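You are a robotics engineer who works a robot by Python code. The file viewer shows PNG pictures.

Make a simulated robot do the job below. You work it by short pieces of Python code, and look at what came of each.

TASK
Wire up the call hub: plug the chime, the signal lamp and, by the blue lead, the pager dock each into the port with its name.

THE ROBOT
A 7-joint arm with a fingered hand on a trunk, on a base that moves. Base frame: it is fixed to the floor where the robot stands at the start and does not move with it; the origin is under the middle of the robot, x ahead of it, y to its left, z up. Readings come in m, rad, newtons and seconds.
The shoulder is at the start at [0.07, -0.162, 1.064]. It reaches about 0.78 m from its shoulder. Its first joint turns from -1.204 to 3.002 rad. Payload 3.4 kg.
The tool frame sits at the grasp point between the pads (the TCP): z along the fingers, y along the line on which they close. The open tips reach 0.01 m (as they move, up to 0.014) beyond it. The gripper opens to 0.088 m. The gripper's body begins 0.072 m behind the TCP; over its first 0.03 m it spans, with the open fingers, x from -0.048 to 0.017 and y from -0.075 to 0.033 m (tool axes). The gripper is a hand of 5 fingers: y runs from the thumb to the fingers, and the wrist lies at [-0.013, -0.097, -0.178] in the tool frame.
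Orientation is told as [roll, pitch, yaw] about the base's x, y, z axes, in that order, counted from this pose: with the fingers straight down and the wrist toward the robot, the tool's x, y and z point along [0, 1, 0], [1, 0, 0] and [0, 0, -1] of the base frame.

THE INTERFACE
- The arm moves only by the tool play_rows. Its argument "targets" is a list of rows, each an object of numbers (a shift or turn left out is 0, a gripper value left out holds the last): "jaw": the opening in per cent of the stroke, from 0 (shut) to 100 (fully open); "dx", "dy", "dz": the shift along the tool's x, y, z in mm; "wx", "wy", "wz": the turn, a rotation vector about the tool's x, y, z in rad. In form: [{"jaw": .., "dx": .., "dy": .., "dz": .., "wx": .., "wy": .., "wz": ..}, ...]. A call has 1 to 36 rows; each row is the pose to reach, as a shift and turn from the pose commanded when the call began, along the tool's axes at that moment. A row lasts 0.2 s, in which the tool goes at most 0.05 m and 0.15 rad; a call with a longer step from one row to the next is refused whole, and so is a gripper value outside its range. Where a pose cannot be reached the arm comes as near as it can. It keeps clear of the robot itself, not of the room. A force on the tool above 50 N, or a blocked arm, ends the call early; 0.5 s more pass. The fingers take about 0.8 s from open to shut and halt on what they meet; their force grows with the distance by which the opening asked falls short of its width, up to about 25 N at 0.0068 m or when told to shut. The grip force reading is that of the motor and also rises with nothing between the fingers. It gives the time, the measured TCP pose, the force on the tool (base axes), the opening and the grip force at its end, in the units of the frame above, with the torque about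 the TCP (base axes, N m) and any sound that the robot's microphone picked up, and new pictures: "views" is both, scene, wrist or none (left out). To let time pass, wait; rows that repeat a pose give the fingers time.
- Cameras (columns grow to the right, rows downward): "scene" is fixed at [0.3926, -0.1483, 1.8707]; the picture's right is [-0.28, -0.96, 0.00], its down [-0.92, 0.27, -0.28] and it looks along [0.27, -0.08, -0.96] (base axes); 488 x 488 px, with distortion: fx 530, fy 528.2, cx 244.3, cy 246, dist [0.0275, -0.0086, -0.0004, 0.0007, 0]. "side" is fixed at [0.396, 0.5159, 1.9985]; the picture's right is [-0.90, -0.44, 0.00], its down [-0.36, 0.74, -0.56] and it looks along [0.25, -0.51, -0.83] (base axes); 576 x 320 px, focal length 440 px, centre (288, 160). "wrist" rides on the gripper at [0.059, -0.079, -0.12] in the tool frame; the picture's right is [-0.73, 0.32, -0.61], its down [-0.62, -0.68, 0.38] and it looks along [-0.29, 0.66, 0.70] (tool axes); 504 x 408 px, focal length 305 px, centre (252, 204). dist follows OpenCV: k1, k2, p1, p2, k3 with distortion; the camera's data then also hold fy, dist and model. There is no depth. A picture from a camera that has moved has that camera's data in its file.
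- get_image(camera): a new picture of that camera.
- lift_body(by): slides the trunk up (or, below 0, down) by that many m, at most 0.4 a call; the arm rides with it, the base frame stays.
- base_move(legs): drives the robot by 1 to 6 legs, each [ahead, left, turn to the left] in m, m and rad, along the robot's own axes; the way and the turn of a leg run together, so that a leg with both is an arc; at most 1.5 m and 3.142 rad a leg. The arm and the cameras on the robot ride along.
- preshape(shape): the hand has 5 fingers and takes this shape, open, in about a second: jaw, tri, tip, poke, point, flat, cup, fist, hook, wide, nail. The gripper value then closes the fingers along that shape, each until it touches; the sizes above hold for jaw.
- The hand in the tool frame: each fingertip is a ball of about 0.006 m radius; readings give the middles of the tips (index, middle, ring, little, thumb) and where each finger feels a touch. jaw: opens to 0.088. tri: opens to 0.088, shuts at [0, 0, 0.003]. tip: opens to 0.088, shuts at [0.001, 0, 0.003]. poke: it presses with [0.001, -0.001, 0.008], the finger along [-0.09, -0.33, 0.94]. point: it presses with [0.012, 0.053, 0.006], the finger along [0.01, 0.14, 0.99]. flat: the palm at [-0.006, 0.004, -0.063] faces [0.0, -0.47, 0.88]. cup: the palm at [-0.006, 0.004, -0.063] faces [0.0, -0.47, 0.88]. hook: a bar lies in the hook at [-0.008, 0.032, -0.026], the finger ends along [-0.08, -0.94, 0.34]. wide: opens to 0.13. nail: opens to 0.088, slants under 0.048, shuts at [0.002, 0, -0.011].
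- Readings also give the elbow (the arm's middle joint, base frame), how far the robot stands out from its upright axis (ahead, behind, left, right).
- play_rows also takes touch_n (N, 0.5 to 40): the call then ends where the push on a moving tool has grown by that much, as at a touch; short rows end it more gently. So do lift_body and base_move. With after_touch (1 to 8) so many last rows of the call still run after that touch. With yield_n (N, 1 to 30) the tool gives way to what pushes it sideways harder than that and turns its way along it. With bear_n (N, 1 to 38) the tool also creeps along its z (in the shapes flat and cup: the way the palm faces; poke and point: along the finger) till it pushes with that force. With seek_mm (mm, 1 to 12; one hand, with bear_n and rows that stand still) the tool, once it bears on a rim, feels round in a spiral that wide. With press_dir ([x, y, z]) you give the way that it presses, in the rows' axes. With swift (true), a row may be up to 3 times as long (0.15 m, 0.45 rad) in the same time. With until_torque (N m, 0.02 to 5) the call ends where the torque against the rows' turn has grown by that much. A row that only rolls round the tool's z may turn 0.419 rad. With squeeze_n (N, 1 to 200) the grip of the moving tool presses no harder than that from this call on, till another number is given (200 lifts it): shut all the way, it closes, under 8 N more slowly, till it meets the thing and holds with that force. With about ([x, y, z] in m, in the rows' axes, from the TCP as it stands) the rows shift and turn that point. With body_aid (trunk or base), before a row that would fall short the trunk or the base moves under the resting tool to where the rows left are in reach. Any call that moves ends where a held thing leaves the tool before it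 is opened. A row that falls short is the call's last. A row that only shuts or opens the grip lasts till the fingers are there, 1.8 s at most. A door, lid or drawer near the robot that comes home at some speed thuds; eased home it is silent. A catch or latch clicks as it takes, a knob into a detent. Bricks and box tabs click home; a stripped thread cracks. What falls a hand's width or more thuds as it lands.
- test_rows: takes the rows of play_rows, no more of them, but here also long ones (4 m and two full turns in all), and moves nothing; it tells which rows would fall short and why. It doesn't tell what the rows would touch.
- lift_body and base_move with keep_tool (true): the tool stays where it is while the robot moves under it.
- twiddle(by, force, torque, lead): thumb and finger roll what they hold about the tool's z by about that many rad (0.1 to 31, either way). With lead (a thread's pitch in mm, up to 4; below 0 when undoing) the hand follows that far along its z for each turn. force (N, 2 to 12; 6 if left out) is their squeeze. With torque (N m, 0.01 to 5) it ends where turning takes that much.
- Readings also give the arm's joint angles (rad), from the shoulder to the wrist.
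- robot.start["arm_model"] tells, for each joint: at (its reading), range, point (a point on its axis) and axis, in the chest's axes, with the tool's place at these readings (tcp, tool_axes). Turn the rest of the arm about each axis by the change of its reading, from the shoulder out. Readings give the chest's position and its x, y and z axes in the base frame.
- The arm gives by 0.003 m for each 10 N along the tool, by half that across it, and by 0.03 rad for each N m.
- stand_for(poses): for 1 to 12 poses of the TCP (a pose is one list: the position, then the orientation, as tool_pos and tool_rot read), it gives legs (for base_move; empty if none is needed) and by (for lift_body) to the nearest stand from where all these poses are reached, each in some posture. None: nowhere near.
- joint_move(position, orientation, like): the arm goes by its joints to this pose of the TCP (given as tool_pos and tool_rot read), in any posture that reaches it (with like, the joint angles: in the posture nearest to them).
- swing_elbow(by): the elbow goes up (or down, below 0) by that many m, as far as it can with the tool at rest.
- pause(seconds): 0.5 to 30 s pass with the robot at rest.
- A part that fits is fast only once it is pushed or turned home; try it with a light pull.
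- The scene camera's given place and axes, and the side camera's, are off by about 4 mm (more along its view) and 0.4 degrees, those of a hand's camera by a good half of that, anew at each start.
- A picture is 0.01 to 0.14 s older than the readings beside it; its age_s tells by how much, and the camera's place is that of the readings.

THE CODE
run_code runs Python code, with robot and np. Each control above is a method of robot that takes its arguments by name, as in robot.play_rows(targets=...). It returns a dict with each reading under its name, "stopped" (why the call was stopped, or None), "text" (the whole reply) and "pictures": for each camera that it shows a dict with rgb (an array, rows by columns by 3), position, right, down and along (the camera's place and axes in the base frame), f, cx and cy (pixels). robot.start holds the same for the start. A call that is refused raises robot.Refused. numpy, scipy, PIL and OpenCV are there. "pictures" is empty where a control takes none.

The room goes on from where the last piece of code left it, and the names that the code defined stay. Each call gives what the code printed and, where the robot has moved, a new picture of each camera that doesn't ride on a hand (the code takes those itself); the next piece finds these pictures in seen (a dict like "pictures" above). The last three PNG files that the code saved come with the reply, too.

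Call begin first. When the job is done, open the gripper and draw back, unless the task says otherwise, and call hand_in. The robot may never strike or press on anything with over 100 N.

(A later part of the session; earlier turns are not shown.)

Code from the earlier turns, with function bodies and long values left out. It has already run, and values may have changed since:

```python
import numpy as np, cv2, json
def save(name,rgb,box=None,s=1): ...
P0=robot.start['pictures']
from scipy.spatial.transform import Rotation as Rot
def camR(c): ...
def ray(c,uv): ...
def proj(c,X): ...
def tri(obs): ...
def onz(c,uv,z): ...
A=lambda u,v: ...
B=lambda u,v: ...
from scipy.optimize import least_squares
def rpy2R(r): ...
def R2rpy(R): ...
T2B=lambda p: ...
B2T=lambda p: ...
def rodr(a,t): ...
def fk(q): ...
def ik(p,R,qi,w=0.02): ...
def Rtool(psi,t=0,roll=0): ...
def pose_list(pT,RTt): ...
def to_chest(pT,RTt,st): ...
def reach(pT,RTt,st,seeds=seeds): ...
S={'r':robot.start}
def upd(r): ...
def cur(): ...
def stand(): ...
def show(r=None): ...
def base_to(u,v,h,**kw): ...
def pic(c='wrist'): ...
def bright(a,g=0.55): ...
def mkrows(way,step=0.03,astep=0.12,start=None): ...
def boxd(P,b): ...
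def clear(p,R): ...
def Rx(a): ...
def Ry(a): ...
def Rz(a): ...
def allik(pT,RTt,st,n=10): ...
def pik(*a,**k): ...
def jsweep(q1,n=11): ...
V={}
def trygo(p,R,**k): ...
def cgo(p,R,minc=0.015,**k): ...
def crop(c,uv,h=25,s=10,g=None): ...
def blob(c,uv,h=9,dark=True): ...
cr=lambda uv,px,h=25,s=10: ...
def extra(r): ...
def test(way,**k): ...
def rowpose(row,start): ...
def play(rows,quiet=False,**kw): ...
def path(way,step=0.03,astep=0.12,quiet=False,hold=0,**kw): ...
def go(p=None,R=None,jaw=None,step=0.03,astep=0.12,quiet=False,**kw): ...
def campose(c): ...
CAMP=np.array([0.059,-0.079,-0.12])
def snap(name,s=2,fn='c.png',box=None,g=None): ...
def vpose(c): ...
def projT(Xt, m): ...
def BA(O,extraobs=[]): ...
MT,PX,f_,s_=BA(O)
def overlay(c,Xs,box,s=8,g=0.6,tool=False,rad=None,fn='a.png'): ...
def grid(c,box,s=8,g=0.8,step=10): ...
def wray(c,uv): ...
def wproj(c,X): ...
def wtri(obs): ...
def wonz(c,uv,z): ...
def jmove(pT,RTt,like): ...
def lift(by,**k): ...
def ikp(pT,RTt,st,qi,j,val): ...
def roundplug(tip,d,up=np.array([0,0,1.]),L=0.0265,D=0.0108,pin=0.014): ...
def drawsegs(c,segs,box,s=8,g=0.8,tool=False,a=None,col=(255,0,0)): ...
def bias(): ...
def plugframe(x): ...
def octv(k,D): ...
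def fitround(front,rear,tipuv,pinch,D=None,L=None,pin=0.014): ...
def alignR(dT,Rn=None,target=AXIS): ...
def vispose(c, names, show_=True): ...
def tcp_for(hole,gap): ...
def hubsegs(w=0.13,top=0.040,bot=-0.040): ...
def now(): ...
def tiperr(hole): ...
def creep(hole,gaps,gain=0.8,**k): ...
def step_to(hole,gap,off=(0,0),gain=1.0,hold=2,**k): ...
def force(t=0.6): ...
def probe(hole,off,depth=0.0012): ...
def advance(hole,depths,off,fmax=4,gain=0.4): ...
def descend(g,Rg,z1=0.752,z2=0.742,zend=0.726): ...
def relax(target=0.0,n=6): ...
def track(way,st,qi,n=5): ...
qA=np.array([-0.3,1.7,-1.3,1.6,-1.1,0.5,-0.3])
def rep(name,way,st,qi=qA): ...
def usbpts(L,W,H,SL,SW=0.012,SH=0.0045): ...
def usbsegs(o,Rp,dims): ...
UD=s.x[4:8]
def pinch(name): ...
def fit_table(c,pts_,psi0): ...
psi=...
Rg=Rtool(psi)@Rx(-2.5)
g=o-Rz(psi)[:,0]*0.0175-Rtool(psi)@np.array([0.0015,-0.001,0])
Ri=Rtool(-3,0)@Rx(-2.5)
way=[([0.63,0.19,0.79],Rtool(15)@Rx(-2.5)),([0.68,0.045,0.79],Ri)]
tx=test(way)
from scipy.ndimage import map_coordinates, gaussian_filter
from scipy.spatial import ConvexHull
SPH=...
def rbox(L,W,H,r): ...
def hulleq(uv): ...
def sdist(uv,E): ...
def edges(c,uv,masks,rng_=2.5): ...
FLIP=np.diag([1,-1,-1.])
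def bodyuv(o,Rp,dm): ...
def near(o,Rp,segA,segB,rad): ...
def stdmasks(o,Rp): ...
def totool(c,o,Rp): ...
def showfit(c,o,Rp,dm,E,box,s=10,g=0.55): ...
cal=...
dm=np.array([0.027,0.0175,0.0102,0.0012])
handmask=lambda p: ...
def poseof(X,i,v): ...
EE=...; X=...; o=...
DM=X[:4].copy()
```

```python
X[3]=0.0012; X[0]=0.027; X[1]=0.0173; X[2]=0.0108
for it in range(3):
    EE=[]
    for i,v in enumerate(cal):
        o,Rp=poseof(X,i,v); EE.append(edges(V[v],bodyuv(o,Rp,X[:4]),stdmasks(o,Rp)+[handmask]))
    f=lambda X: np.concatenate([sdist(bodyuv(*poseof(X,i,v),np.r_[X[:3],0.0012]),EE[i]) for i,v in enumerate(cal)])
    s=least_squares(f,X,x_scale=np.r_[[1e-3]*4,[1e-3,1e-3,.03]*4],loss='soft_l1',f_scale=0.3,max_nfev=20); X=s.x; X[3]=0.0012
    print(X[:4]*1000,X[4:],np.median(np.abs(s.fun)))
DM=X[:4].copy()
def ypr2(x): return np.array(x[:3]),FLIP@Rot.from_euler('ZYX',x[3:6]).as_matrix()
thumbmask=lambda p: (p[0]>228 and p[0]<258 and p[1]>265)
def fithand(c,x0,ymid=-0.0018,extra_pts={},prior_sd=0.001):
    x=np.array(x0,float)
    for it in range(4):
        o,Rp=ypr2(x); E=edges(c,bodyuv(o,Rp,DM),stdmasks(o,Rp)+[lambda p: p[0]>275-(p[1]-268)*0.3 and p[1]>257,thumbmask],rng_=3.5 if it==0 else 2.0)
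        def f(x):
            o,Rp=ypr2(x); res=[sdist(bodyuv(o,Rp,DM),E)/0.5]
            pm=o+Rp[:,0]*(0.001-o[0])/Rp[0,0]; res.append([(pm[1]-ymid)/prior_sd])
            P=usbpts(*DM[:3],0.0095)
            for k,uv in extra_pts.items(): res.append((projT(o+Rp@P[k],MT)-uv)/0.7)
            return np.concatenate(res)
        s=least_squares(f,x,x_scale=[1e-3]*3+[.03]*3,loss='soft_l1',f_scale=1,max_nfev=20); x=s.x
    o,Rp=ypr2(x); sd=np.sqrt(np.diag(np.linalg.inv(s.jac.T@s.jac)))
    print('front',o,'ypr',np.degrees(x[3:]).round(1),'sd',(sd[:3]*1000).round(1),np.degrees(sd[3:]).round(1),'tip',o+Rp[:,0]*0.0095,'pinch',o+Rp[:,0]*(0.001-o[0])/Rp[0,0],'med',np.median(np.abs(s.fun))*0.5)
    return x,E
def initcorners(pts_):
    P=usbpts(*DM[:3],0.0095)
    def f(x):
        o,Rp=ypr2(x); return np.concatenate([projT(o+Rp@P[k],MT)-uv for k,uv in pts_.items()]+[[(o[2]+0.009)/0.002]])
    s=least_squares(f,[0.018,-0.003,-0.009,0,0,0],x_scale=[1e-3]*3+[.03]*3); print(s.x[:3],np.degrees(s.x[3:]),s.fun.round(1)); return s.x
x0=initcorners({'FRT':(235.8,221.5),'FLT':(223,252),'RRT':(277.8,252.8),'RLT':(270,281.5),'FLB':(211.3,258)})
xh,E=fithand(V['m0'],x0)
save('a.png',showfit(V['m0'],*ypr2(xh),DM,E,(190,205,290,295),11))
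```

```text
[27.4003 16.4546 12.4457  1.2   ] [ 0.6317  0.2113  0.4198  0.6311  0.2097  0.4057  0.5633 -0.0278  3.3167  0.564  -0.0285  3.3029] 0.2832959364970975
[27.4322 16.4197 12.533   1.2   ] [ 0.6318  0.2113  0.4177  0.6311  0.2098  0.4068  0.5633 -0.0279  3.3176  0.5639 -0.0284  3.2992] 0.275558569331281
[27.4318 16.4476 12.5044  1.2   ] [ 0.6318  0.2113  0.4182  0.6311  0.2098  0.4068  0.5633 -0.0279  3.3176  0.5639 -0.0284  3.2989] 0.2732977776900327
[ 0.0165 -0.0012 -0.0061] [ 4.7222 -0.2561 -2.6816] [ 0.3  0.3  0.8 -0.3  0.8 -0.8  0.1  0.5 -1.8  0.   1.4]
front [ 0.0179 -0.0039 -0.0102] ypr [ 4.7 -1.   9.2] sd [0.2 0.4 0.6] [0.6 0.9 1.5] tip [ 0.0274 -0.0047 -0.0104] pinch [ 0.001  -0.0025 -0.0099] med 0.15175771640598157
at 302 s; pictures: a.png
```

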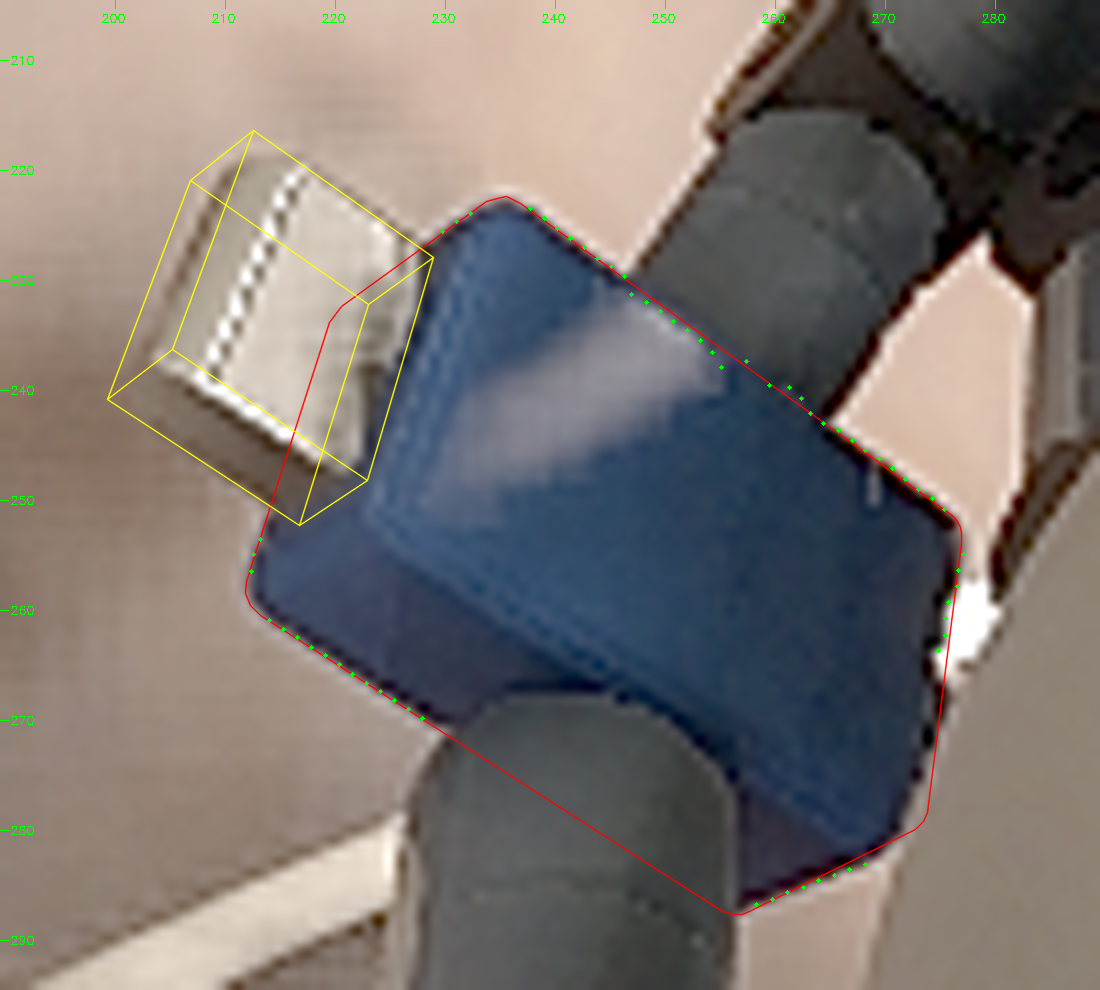

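```python
import matplotlib; matplotlib.use('Agg'); import matplotlib.pyplot as plt
def xprofile(c,o,Rp,xs=np.linspace(-0.010,-0.003,15)):
    # sample on planes through the camera and lines parallel to the plug's axis; abscissa = offset (mm) across the line of sight
    cam=CAMP+MT[:3]; ax=Rp[:,0]; v=o-cam; v-=ax*(v@ax); dist=np.linalg.norm(v); v/=dist; n=np.cross(ax,v)
    if n@Rp[:,1]<0: n=-n
    ts=np.arange(-0.013,0.013,0.0001); img=c['rgb'].astype(float); pr=0
    for x_ in xs:
        uv=projT(o+ax*x_+ts[:,None]*n,MT); pr=pr+np.stack([map_coordinates(img[:,:,ch],[uv[:,1],uv[:,0]],order=3) for ch in range(3)],1)
    phi=np.degrees(np.arctan2(-v@Rp[:,1],-v@Rp[:,2]))
    return ts*1000,pr/len(xs),phi,dist
fig,axs=plt.subplots(4,1,figsize=(12,12))
for a_,(v,po) in zip(axs,[('b7',poseof(X,0,'b7')),('b8a',poseof(X,1,'b8a')),('b1',poseof(X,2,'b1')),('m0',ypr2(xh))]):
    o,Rp=po
    if v=='b1': o=o-Rp[:,0]*DM[0]; Rp=Rp@np.diag([-1,-1,1.])
    ts,pr,phi,dist=xprofile(V[v],o,Rp)
    for ch,col in enumerate('rgb'): a_.plot(ts,pr[:,ch],col)
    a_.set_title('%s phi %.1f dist %.1f'%(v,phi,dist*1000)); a_.set_xticks(np.arange(-13,14)); a_.grid()
plt.tight_layout(); plt.savefig('a.png',dpi=90); plt.close()
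```

```text
Traceback (most recent call last):
  File "code79", line 2, in <module>
    import matplotlib; matplotlib.use('Agg'); import matplotlib.pyplot as plt
    ^^^^^^^^^^^^^^^^^
ModuleNotFoundError: No module named 'matplotlib'
at 302 s; pictures: none, as the robot has not moved
```

```python
def rectify(c,o,Rp,xs=np.arange(0.012,-0.030,-0.0001)):
    cam=CAMP+MT[:3]; ax=Rp[:,0]; v=o-cam; v-=ax*(v@ax); dist=np.linalg.norm(v); v/=dist; n=np.cross(ax,v)
    if n@Rp[:,1]<0: n=-n
    ts=np.arange(-0.013,0.013,0.0001); G=o+ax*xs[None,:,None]+ts[:,None,None]*n
    uv=projT(G.reshape(-1,3),MT).reshape(len(ts),len(xs),2).astype(np.float32)
    im=cv2.remap(c['rgb'],uv[:,:,0],uv[:,:,1],cv2.INTER_CUBIC)
    return im,np.degrees(np.arctan2(-v@Rp[:,1],-v@Rp[:,2])),dist
def panel(v,o,Rp):
    im,phi,dist=rectify(V[v],o,Rp); pr=im[:,150:230].astype(float).mean(1); ps=im[:,60:90].astype(float).mean(1)
    pl=np.full((260,300,3),255,np.uint8)
    for t in range(0,260,10): cv2.line(pl,(0,t),(300,t),(170,170,170) if t%50==30 else (230,230,230),1)
    for ch,col in enumerate([(255,0,0),(0,160,0),(0,0,255)]): cv2.polylines(pl,[np.c_[pr[:,ch]/pr.max()*190,np.arange(260)].astype(np.int32)],False,col,1,cv2.LINE_AA)
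    cv2.polylines(pl,[np.c_[200+ps.mean(1)/ps.mean(1).max()*95,np.arange(260)].astype(np.int32)],False,(0,0,0),1,cv2.LINE_AA)
    a=np.hstack([bright(im,0.55),pl]); cv2.putText(a,'%s phi %.1f d %.1f'%(v,phi,dist*1000),(5,14),0,0.5,(0,255,0),1); return a
a=np.vstack([panel('b7',*poseof(X,0,'b7')),panel('b8a',*poseof(X,1,'b8a')),panel('m0',*ypr2(xh))])
save('a.png',a,None,1.6)
```

```text
at 302 s; pictures: a.png
```

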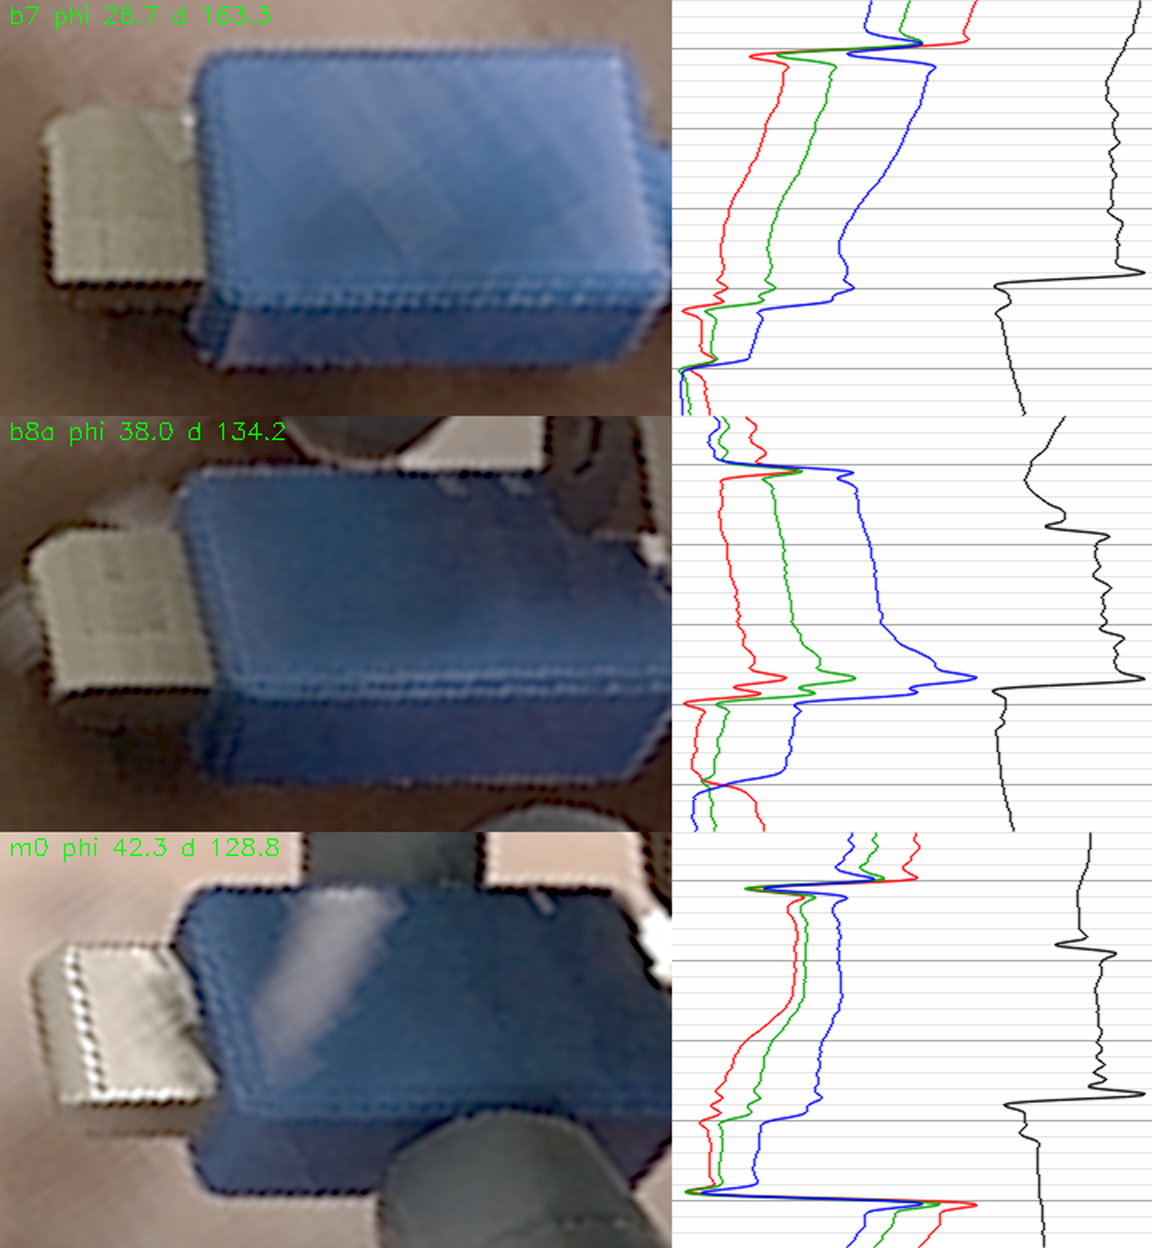

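```python
def phiof(o,Rp):
    v=o-(CAMP+MT[:3]); v-=Rp[:,0]*(v@Rp[:,0]); return np.degrees(np.arctan2(-v@Rp[:,1],-v@Rp[:,2]))
def fithand(c,x0,phi=None,ymid=-0.0015,prior_sd=0.0002):
    x=np.array(x0,float)
    for it in range(4):
        o,Rp=ypr2(x); E=edges(c,bodyuv(o,Rp,DM),stdmasks(o,Rp)+[lambda p: p[0]>275-(p[1]-268)*0.3 and p[1]>257,thumbmask],rng_=3.5 if it==0 else 2.0)
        def f(x):
            o,Rp=ypr2(x); res=[sdist(bodyuv(o,Rp,DM*x[6]),E)/0.5]
            pm=o+Rp[:,0]*(0.001-o[0])/Rp[0,0]; res.append([(pm[1]-ymid)/prior_sd,(x[6]-1)/0.02])
            if phi is not None: res.append([(phiof(o,Rp)-phi)/0.15])
            return np.concatenate(res)
        if len(x)==6: x=np.r_[x,1.0]
        s=least_squares(f,x,x_scale=[1e-3]*3+[.03]*4,loss='soft_l1',f_scale=1,max_nfev=30); x=s.x
    o,Rp=ypr2(x); sd=np.sqrt(np.diag(np.linalg.inv(s.jac.T@s.jac)))
    print('front',o,'ypr',np.degrees(x[3:6]).round(1),'sd',np.degrees(sd[3:6]).round(1),'scale',round(x[6],3),'phi',round(phiof(o,Rp),1),'tip',o+Rp[:,0]*0.0095,'pinch',o+Rp[:,0]*(0.001-o[0])/Rp[0,0],'med',np.median(np.abs(s.fun))*0.5)
    return x,E
# check the method on the table picture, where the pose is known
ot,Rt=poseof(X,1,'b8a'); xt=np.r_[ot,Rot.from_matrix(FLIP@Rt).as_euler('ZYX')]; print('known',ot,np.degrees(xt[3:]).round(1))
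_=fithand(V['b8a'],xt,38.0,ymid=(ot+Rt[:,0]*(0.001-ot[0])/Rt[0,0])[1])
xh,E=fithand(V['m0'],xh[:6],37.5)
o,Rp=ypr2(xh); tipT=o+Rp[:,0]*0.0095
RPORT=Rz(-0.5); Ri=RPORT@Rp.T; print(Ri)
go(tcp_for(PX['p4'],0.05),Ri,step=0.008)
go(tcp_for(PX['p4'],0.016),Ri,step=0.008)
c=snap('m1',fn='c.png'); print(tiperr(PX['p4'])*1000,extra(c['r']))
xh,E=fithand(c,xh,37.5)
save('a.png',showfit(c,*ypr2(xh),DM*xh[6],E,(190,205,290,295),9))
save('b.png',panel('m1',*ypr2(xh)),None,1.6)
```

```text
known [ 0.0177 -0.0001 -0.01  ] [-1.2 -0.3  2.2]
front [ 0.0179 -0.0004 -0.0104] ypr [-0.1 -1.6  2.2] sd [1.1 1.5 0.2] scale 1.008 phi 38.0 tip [ 0.0274 -0.0004 -0.0107] pinch [ 0.001  -0.0005 -0.01  ] med 0.18791222251016393
front [ 0.0173 -0.0029 -0.0086] ypr [ 4.9 -1.4  4.4] sd [0.7 1.1 0.2] scale 1.012 phi 37.5 tip [ 0.0268 -0.0037 -0.0088] pinch [ 0.001  -0.0015 -0.0082] med 0.21750593913951377
[[ 0.9953 -0.0938 -0.0246]
 [-0.0954 -0.9925 -0.077 ]
 [-0.0172  0.079  -0.9967]]
t 302.7 stop None pT [0.7744 0.0389 0.7723] x [ 0.996 -0.093 -0.017] z [-0.024 -0.08  -0.996] F [-0.4  0.1 -0.7] open 0.013 grip 6.9
  >> ['touch: [[0.0011, 0.0064, -0.0078], -, -, -, [0.0006, -0.0111, -0.0103]]']
t 304.1 stop None pT [0.8078 0.0391 0.7716] x [ 0.996 -0.093 -0.017] z [-0.024 -0.08  -0.996] F [ 0.9  0.9 -0.6] open 0.013 grip 7.2
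  >> ['touch: [[0.0009, 0.0073, -0.0086], -, -, -, [0.0001, -0.011, -0.0103]]']
m1 meas-cmd [-0.4 -0.6 -0.9] cam-cmd [ 1.5 -0.9 -1.8] rot meas [-3.2 -2.   2.9] rot cam [-3.8 -2.5  2.9]
[-15.5178  -0.7878  -1.2309] ['mean force: [0.21, -0.35, -0.88]', 'touch: [[0.0, 0.0074, -0.0077], -, -, -, [0.0002, -0.0108, -0.0103]]']
front [ 0.0173 -0.0029 -0.0087] ypr [ 4.7 -1.4  4.3] sd [0.8 1.1 0.2] scale 1.009 phi 37.5 tip [ 0.0268 -0.0036 -0.0089] pinch [ 0.001  -0.0015 -0.0083] med 0.28213386047301725
at 305 s; pictures: scene, side, c.png, a.png, b.png
```

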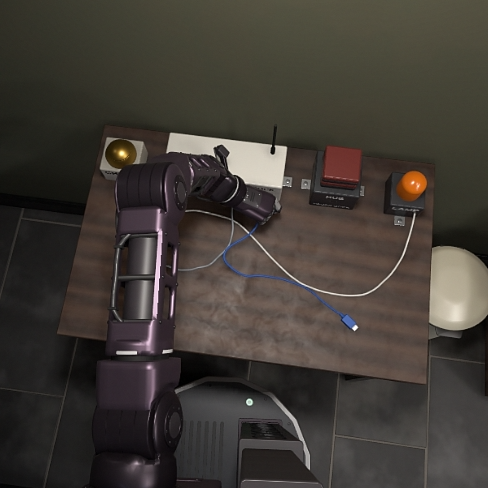

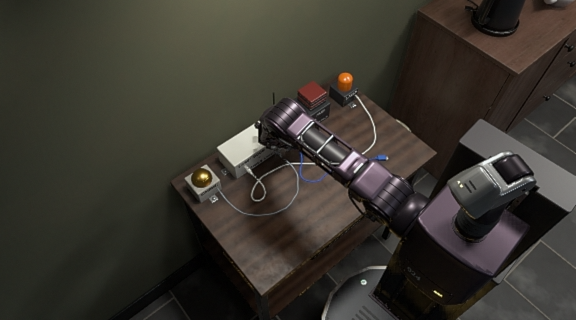

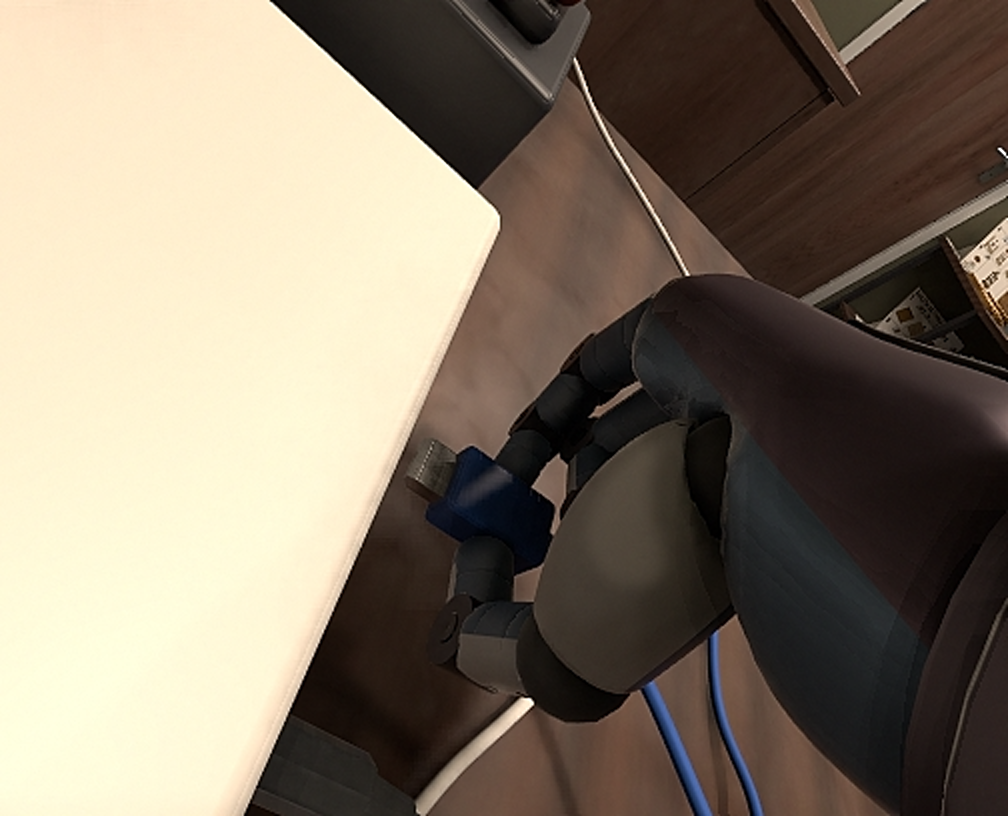

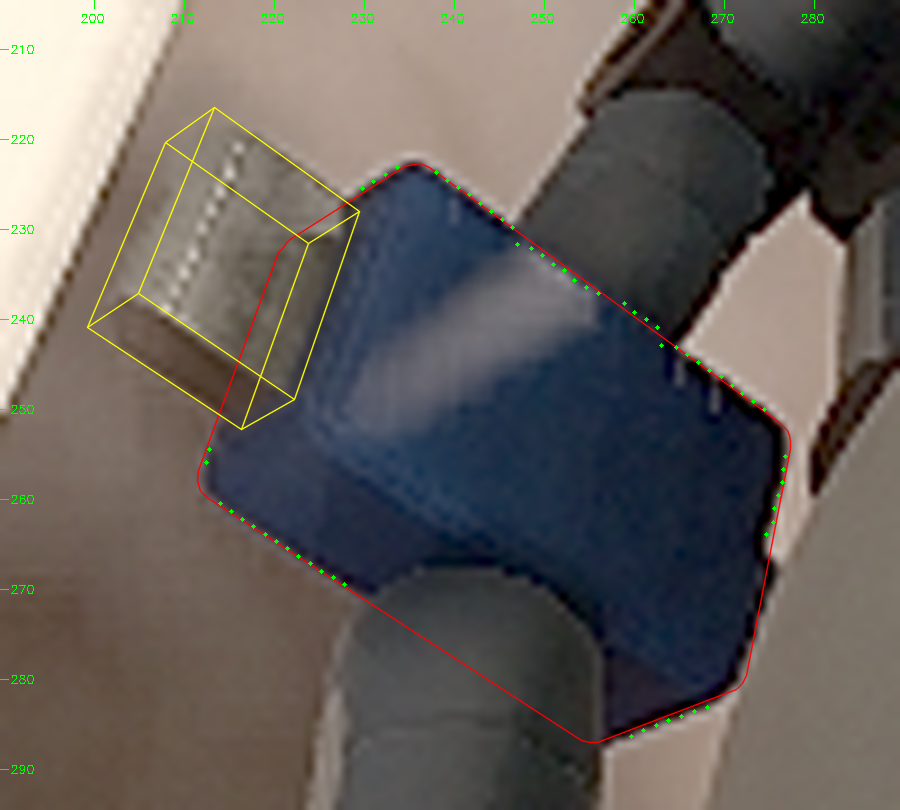

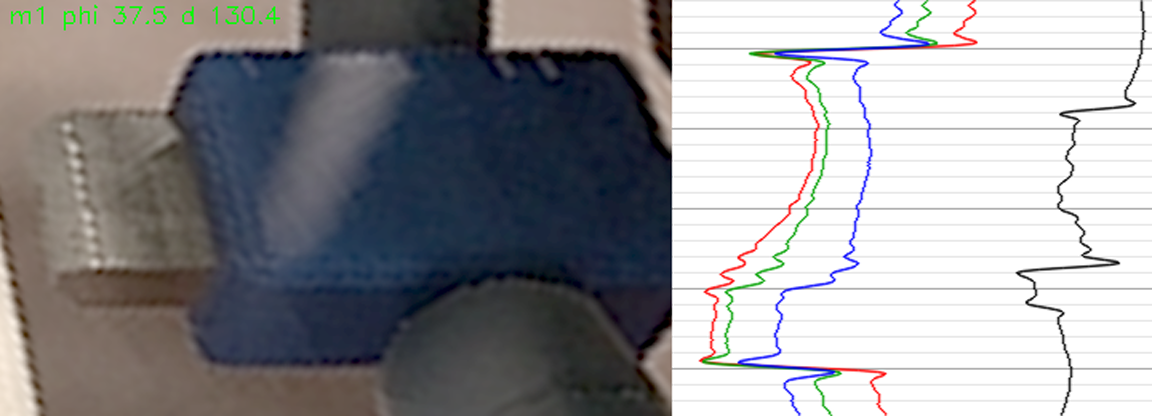

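```python
HOLE=PX['p4']; off=(0.0,0.0)
for gp in (0.011,0.007,0.004,0.002):
    step_to(HOLE,gp,off,gain=0.8); print((tiperr(HOLE)*1000).round(1))
step_to(HOLE,0.001,off,gain=0.6)
advance(HOLE,[0.0005,0.002,0.0035,0.005],off,fmax=2.2)
c=snap('m2',fn='a.png',box=(170,190,310,300),s=8,g=0.6); print(extra(c['r']))
```

```text
[-11.6   0.4  -0.5]
[-6.6  0.7  1.1]
[-3.1 -0.5 -0.9]
[-1.8 -0.8  0.8]
depth 0.0005 err [0.2 0.1 0. ] F [-0.6  -0.25 -0.11] 0.0129 6.5 []
depth 0.002 err [1.8 0.3 0.8] F [-2.23 -0.69 -0.11] 0.013 7.2 []
m2 meas-cmd [-0.4  0.1  0.3] cam-cmd [ 0.5 -0.7 -0.1] rot meas [-4.2 -2.9  3.9] rot cam [-3.1 -1.5  3.8]
['mean force: [-2.05, 1.22, 0.0]', 'touch: [[0.0016, 0.0067, -0.0101], -, -, -, [0.0006, -0.0101, -0.0108]]']
at 312 s; pictures: scene, side, a.png
```

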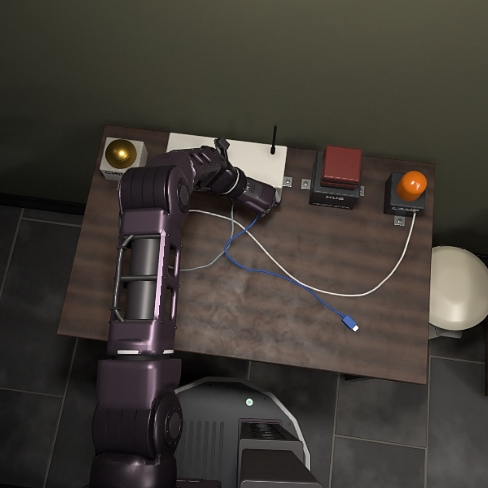

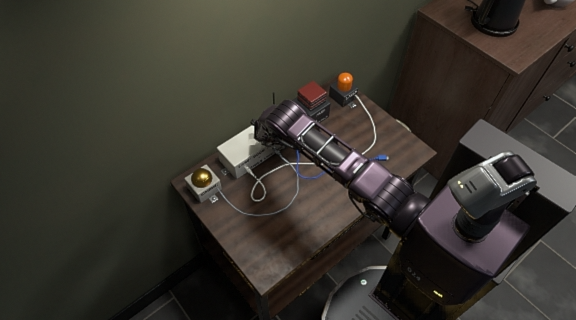

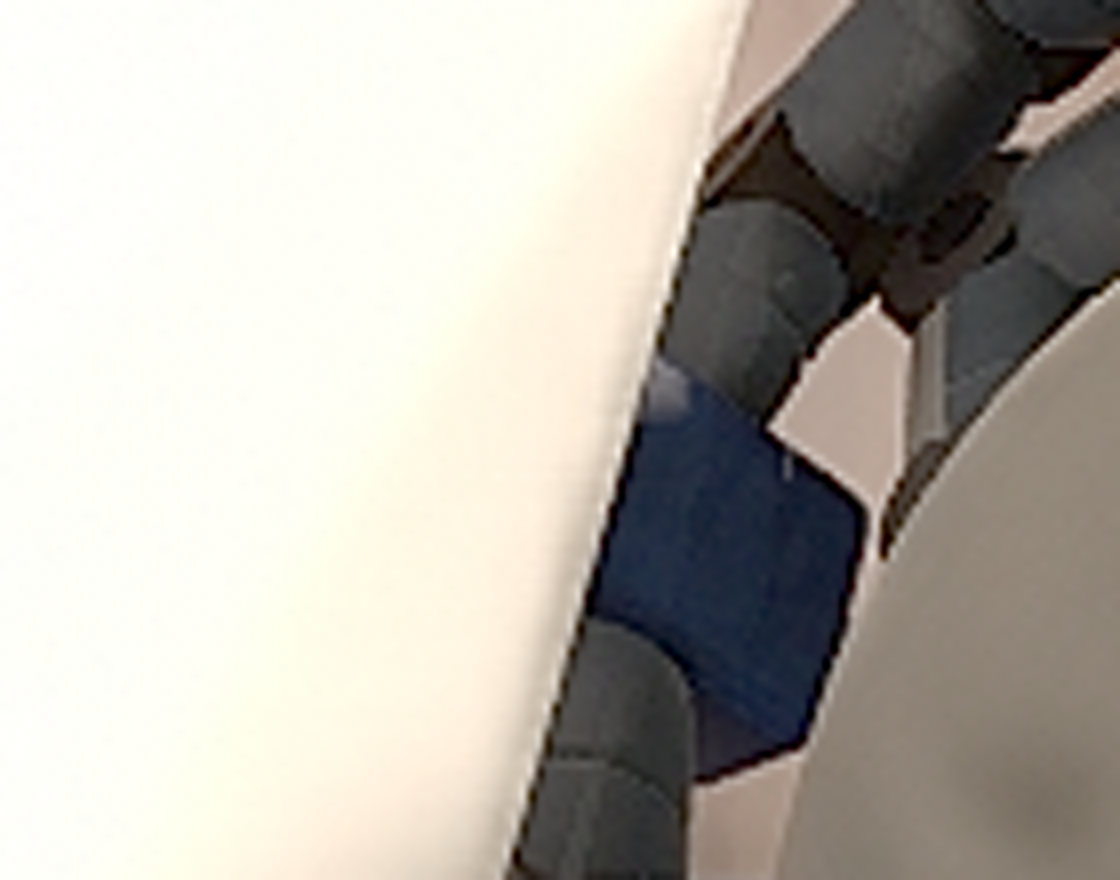

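```python
advance(HOLE,[0.003,0.0042,0.0055],off,fmax=5.0)
c=snap('m3',fn='a.png',box=(170,190,310,300),s=8,g=0.6); print(extra(c['r']),c['r']['moment'])
```

```text
depth 0.003 err [ 2.9  0.7 -0. ] F [-3.81  0.98 -0.08] 0.0128 7.3 []
depth 0.0042 err [ 3.4  0.3 -0.4] F [-5.05  0.54  0.08] 0.0128 6.9 []
m3 meas-cmd [-1.3  0.2 -0.6] cam-cmd [-0.4 -0.3 -1.2] rot meas [-2.2 -2.1  3.9] rot cam [-2.5 -4.3  4.6]
['mean force: [-4.49, 1.91, -0.09]', 'touch: [[0.0022, 0.0071, -0.0106], -, -, -, [-0.0002, -0.0099, -0.0115]]'] [-0.05, -0.05, 0.02]
at 316 s; pictures: scene, side, a.png
```

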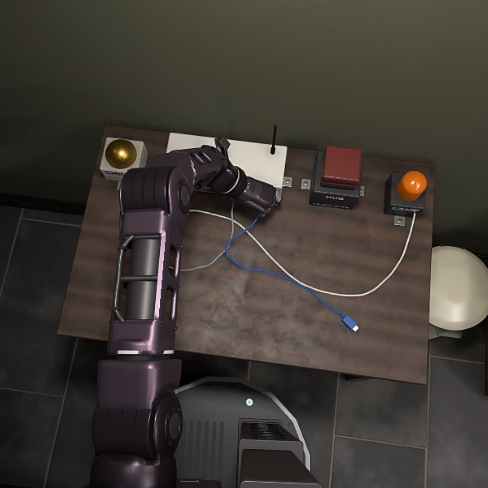

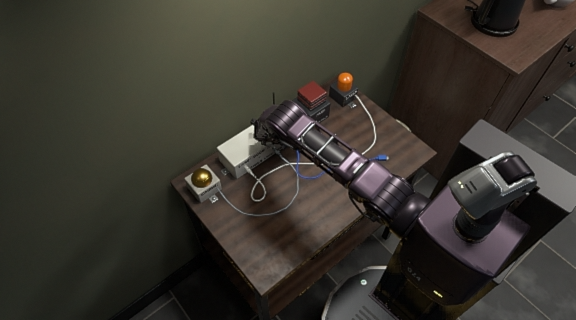

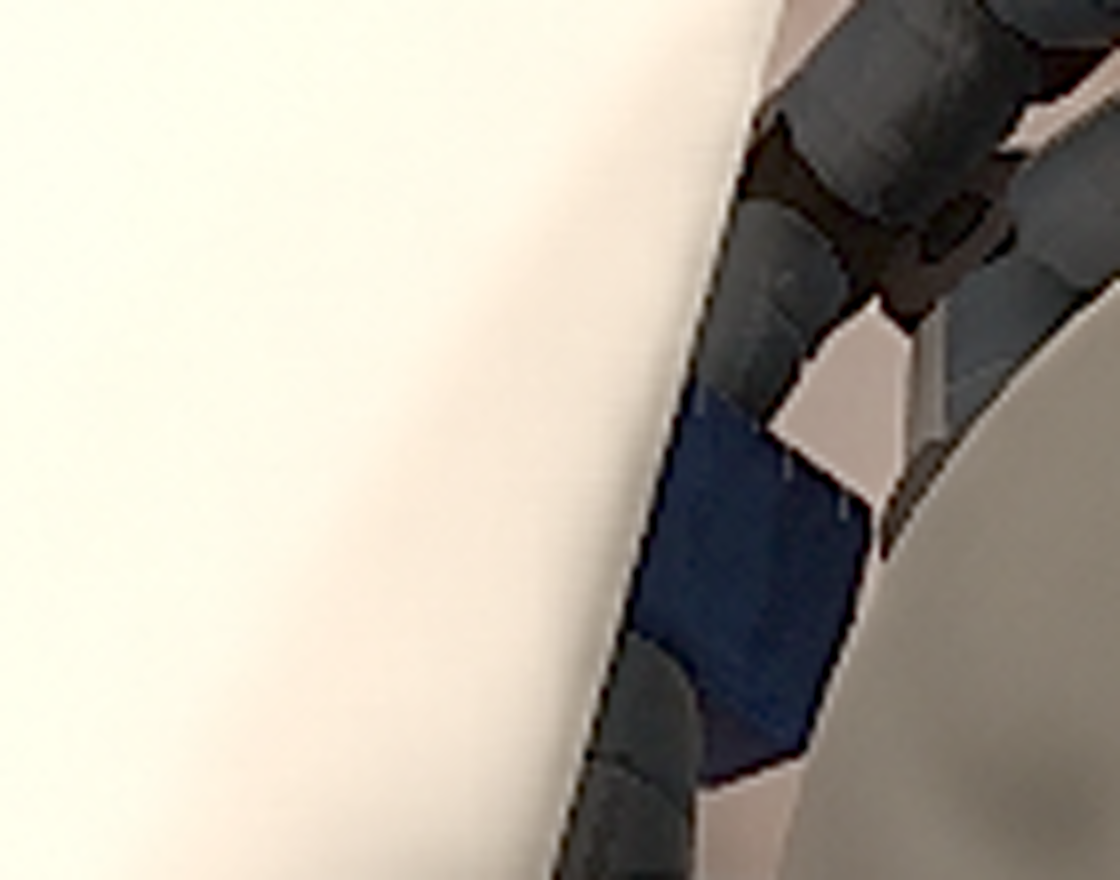

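```python
play([dict(jaw=0)]*2,squeeze_n=17)
advance(HOLE,[0.005,0.0065,0.008,0.0095,0.011,0.012],off,fmax=14)
c=snap('m4',fn='a.png',box=(170,190,310,300),s=8,g=0.6); print(extra(c['r']),c['r']['moment'])
```

```text
t 316.4 stop None pT [0.8274 0.0396 0.7723] x [ 0.996 -0.092 -0.015] z [-0.022 -0.078 -0.997] F [-4.2 -0.1  0.3] open 0.0114 grip 16.9
  >> ['mean force: [-3.95, 1.92, 0.63]', 'touch: [[0.0009, 0.0069, -0.0074], -, -, -, [0.0015, -0.0107, -0.0082]]']
depth 0.005 err [ 4.9 -0.7 -0. ] F [-5.96  0.17  0.27] 0.0108 16.7 []
depth 0.0065 err [ 6.2  0.4 -1.1] F [-7.2   0.28  0.49] 0.0107 17.0 []
depth 0.008 err [ 6.4 -0.7  0.9] F [-8.9   1.06  0.13] 0.0111 16.6 []
depth 0.0095 err [10.3  0.3 -0.1] F [-8.76 -0.31  0.69] 0.0111 17.2 []
depth 0.011 err [10.1  0.3 -0.3] F [-9.24  0.73 -0.36] 0.0108 17.4 ['heard: snap']
depth 0.012 err [10.1 -0.3 -1. ] F [-11.15   1.07   0.82] 0.0108 16.8 []
m4 meas-cmd [-5.2 -0.7 -1.4] cam-cmd [-4.  -0.7 -1.7] rot meas [-1.  -0.2  3.7] rot cam [-4.7  0.4  4.1]
['mean force: [-9.88, 5.66, 0.66]', 'touch: [[0.0014, 0.0064, -0.0087], -, -, -, [0.0017, -0.011, -0.0097]]'] [-0.04, -0.1, 0.05]
at 325 s; pictures: scene, side, a.png
```

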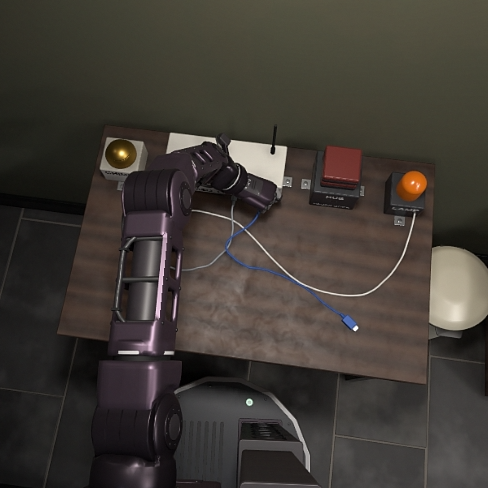

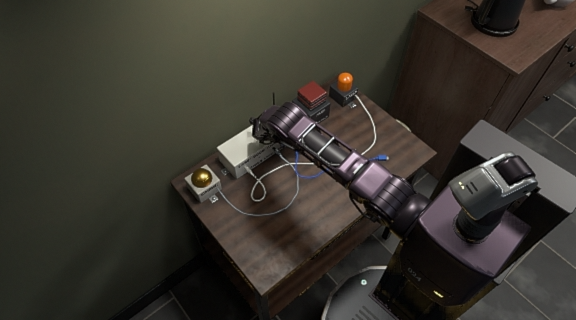

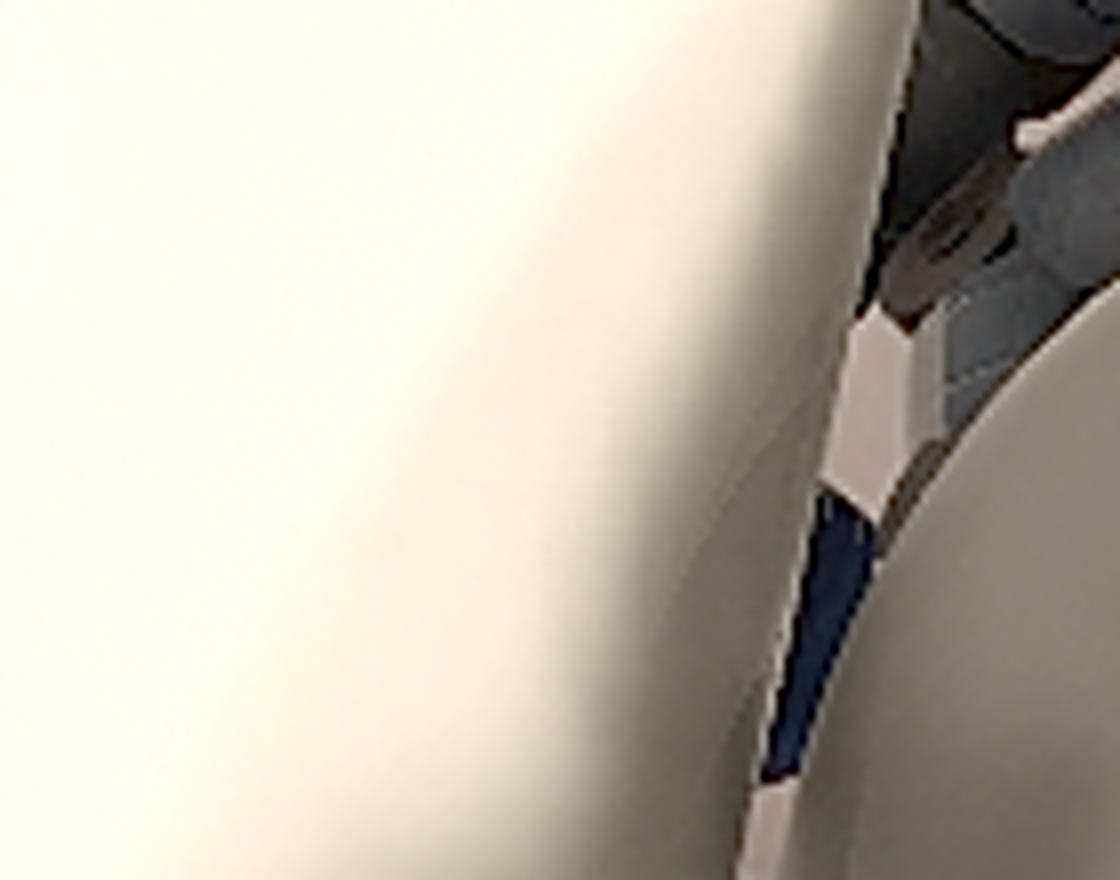

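```python
advance(HOLE,[0.012],off,fmax=14)
relax(2.0,8); relax(0.0,3)
play([dict(jaw=29)]*3)
p=S['cmd'][0]
path([(p+[-0.004,0,0.022],None),(p+[-0.04,0,0.04],None)],step=0.006)
go([0.77,0.02,0.83],Rtool(0,20))
c=snap('k3',fn='c.png'); print(c['r']['joint angles'])
save('a.png',showfit(c,*totool(c,PX['p4'],RPORT),DM,[],(45,230,155,310),10,1.0))
```

```text
depth 0.012 err [11.5 -1.2 -0.2] F [-14.15  -0.19  -0.87] 0.0108 17.7 []
  F [-13.94   0.25  -0.87] [11.5 -1.2 -0.2]
  F [-11.35   0.9   -0.9 ] [11.4 -1.2 -0.1]
  F [-7.65 -0.61 -1.68] [11.2 -1.   0.6]
  F [-6.21 -1.12 -0.84] [ 9.8 -0.4 -0.1]
  F [-1.79 -1.41 -0.86] [ 9.8 -0.9  0.4]
  F [ 1.07 -1.29 -2.15] [ 8.9 -1.3  0.3]
  F [ 1.04 -0.63 -2.13] [ 8.9 -1.2  0.3]
  F [ 2.24 -0.87 -2.17] [ 8.7 -0.8  0.1]
  F [ 2.29 -0.32 -2.7 ] [ 8.7 -0.8  0.1]
  F [ 2.35 -0.36 -2.17] [ 8.6 -0.8  0.1]
  F [-0.08 -0.88 -2.49] [ 8.7 -0.6  0.1]
t 342.0 stop None pT [0.8324 0.0404 0.774 ] x [ 0.996 -0.093 -0.012] z [-0.02  -0.082 -0.996] F [-0.7 -0.6  0.2] open 0.0261 grip 0.0
  >> ['mean force: [-0.39, -0.13, -0.8]']
t 344.6 stop None pT [0.7921 0.0409 0.8136] x [ 0.996 -0.091 -0.014] z [-0.021 -0.08  -0.997] F [-0.7 -0.2 -0.6] open 0.0259 grip 0.0
t 346.4 stop None pT [0.7717 0.0192 0.8309] x [0.94  0.002 0.341] z [ 0.341  0.002 -0.94 ] F [-0.2 -0.5 -1.2] open 0.0259 grip 0.1
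k3 meas-cmd [ 1.5 -0.4  0.8] cam-cmd [ 1.2 -0.7  0.7] rot meas [-1.   1.1  2.4] rot cam [-0.4  1.7  1.3]
[-0.298, 1.962, -1.649, 1.955, -2.201, 0.387, 0.852]
at 347 s; pictures: scene, side, c.png, a.png
```

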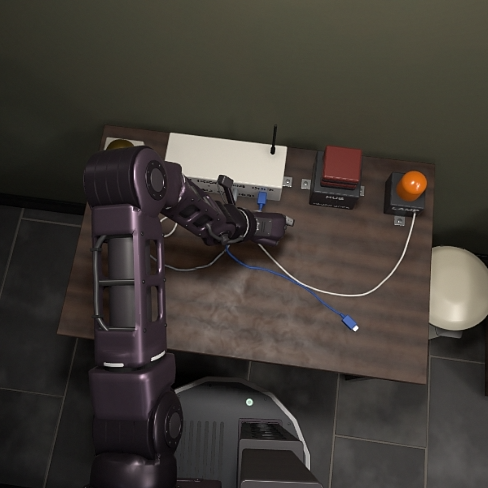

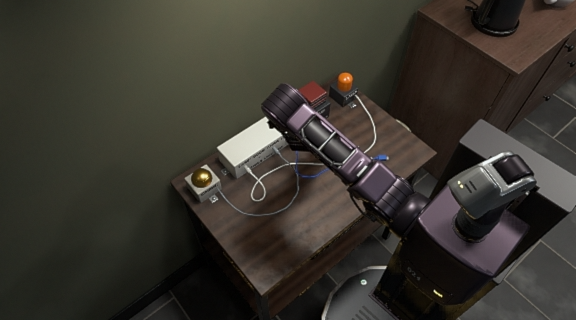

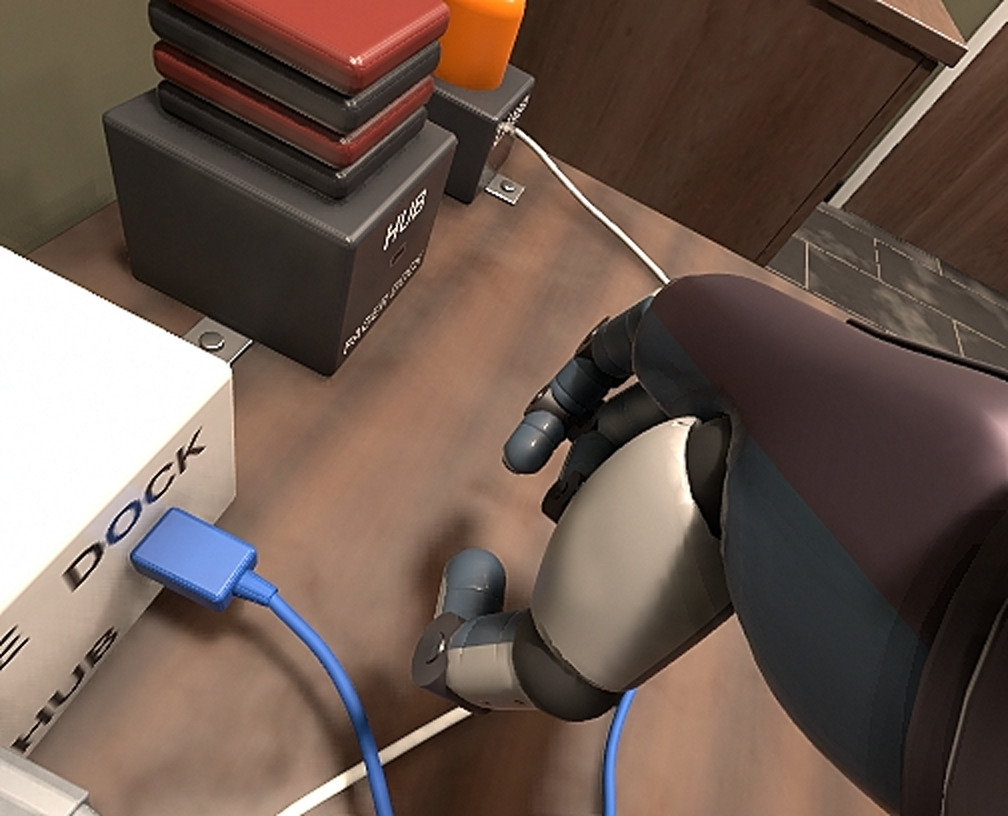

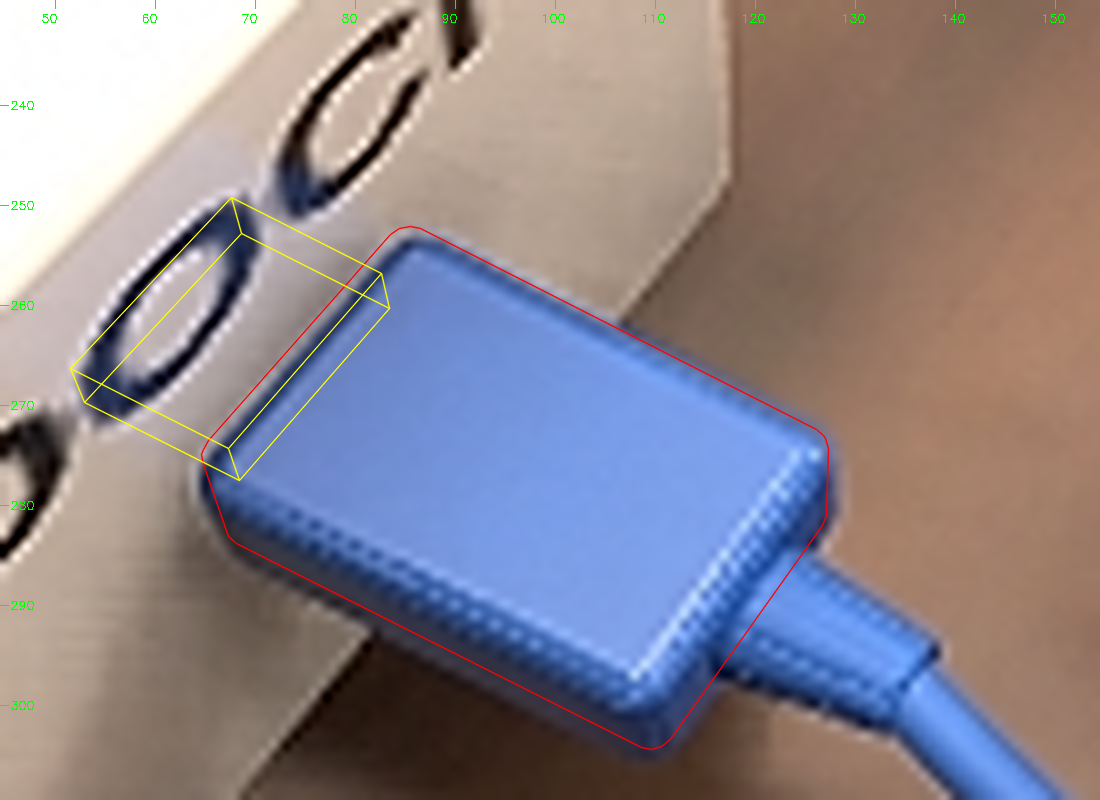

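```python
sc=pic('scene'); print('blue2',B2T(onz(sc,(350,323),0.735)),B2T(onz(sc,(356,329),0.735)),B2T(onz(sc,(343,316),0.735)))
print('cabinet',[B2T(onz(P0['side'],uv,0)).round(2) for uv in [(446,203),(455,190),(490,165)]],[B2T(onz(P0['scene'],(487,394),z)).round(2) for z in (0,0.8)])
for st in [(0.21,0.07,95,1.2),(0.21,-0.05,95,1.25),(0.21,-0.15,95,1.25),(0.21,-0.15,85,1.25),(0.21,-0.05,75,1.25)]:
    print(st)
    rep('b2',[([0.75,-0.115,0.78],0),([0.66,-0.2,0.76],-65),([0.595,-0.18,0.735],-130)],st)
    q,e,m=ik(*to_chest([0.832,-0.114,0.772],Rtool(-3),st[:3]+(1.13,)),qA,w=0.05); print('   ins',q.round(2),round(e,3),round(m,2))
```

```text
blue2 [ 0.603  -0.1824  0.735 ] [ 0.5918 -0.1959  0.735 ] [ 0.6161 -0.1665  0.735 ]
cabinet [array([ 0.46, -0.7 ,  0.  ]), array([ 0.48, -0.79,  0.  ]), array([ 0.45, -1.07, -0.  ])] [array([ 0.54, -0.79,  0.  ]), array([ 0.49, -0.44,  0.8 ])]
(0.21, 0.07, 95, 1.2)
   b2 0.6 [-0.6  1.5 -1.7  1.4  0.5  0.2 -1.9] [0.6, 0.56, 0.51, 0.43, 0.32, 0.18, 0.07, 0.0, -1.0, -1.0] 0.5 [-1.2  0.7 -0.7  0.5  0.4  1.4 -0.3]
   ins [-0.6   1.49 -1.88  1.05  0.48  0.58 -1.87] 0.001 0.56
(0.21, -0.05, 95, 1.25)
   b2 0.85 [-0.3  1.5 -1.5  1.4 -1.1  0.4 -0.4] [0.82, 0.79, 0.74, 0.68, 0.54, 0.43, 0.33, 0.27, 0.23, 0.21] 0.4 [-0.8  1.  -1.4  1.   1.   1.2 -0.4]
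   ins [-0.31  1.72 -1.68  1.24 -0.4   0.59 -1.12] 0.0 0.82
(0.21, -0.15, 95, 1.25)
   b2 0.68 [-0.1  1.5 -1.4  1.4 -1.3  0.7 -0.2] [0.7, 0.71, 0.71, 0.69, 0.65, 0.57, 0.51, 0.46, 0.42, 0.39] 0.3 [-0.6  1.2 -1.5  1.3  1.1  1.  -0.5]
   ins [-0.2   1.77 -1.4   1.24 -0.85  0.85 -0.72] 0.0 0.56
(0.21, -0.15, 85, 1.25)
   b2 0.4 [ 0.2  1.5 -1.4  1.4 -1.6  1.  -0.1] [0.44, 0.49, 0.56, 0.62, 0.66, 0.65, 0.65, 0.63, 0.62, 0.59] 0.3 [-0.4  1.4 -1.5  1.4  0.9  0.8 -0.4]
   ins [-0.38  1.77 -0.87  1.3  -1.2   1.06 -0.5 ] 0.001 0.36
(0.21, -0.05, 75, 1.25)
   b2 0.44 [ 0.1  1.5 -1.3  1.5 -1.8  1.  -0.1] [0.48, 0.53, 0.59, 0.63, 0.66, 0.63, 0.61, 0.58, 0.56, 0.53] 0.3 [-0.4  1.3 -1.5  1.3  0.7  0.9 -0.4]
   ins [-0.35  1.79 -0.89  1.38 -1.34  1.   -0.51] 0.001 0.41
at 347 s; pictures: none, as the robot has not moved
```

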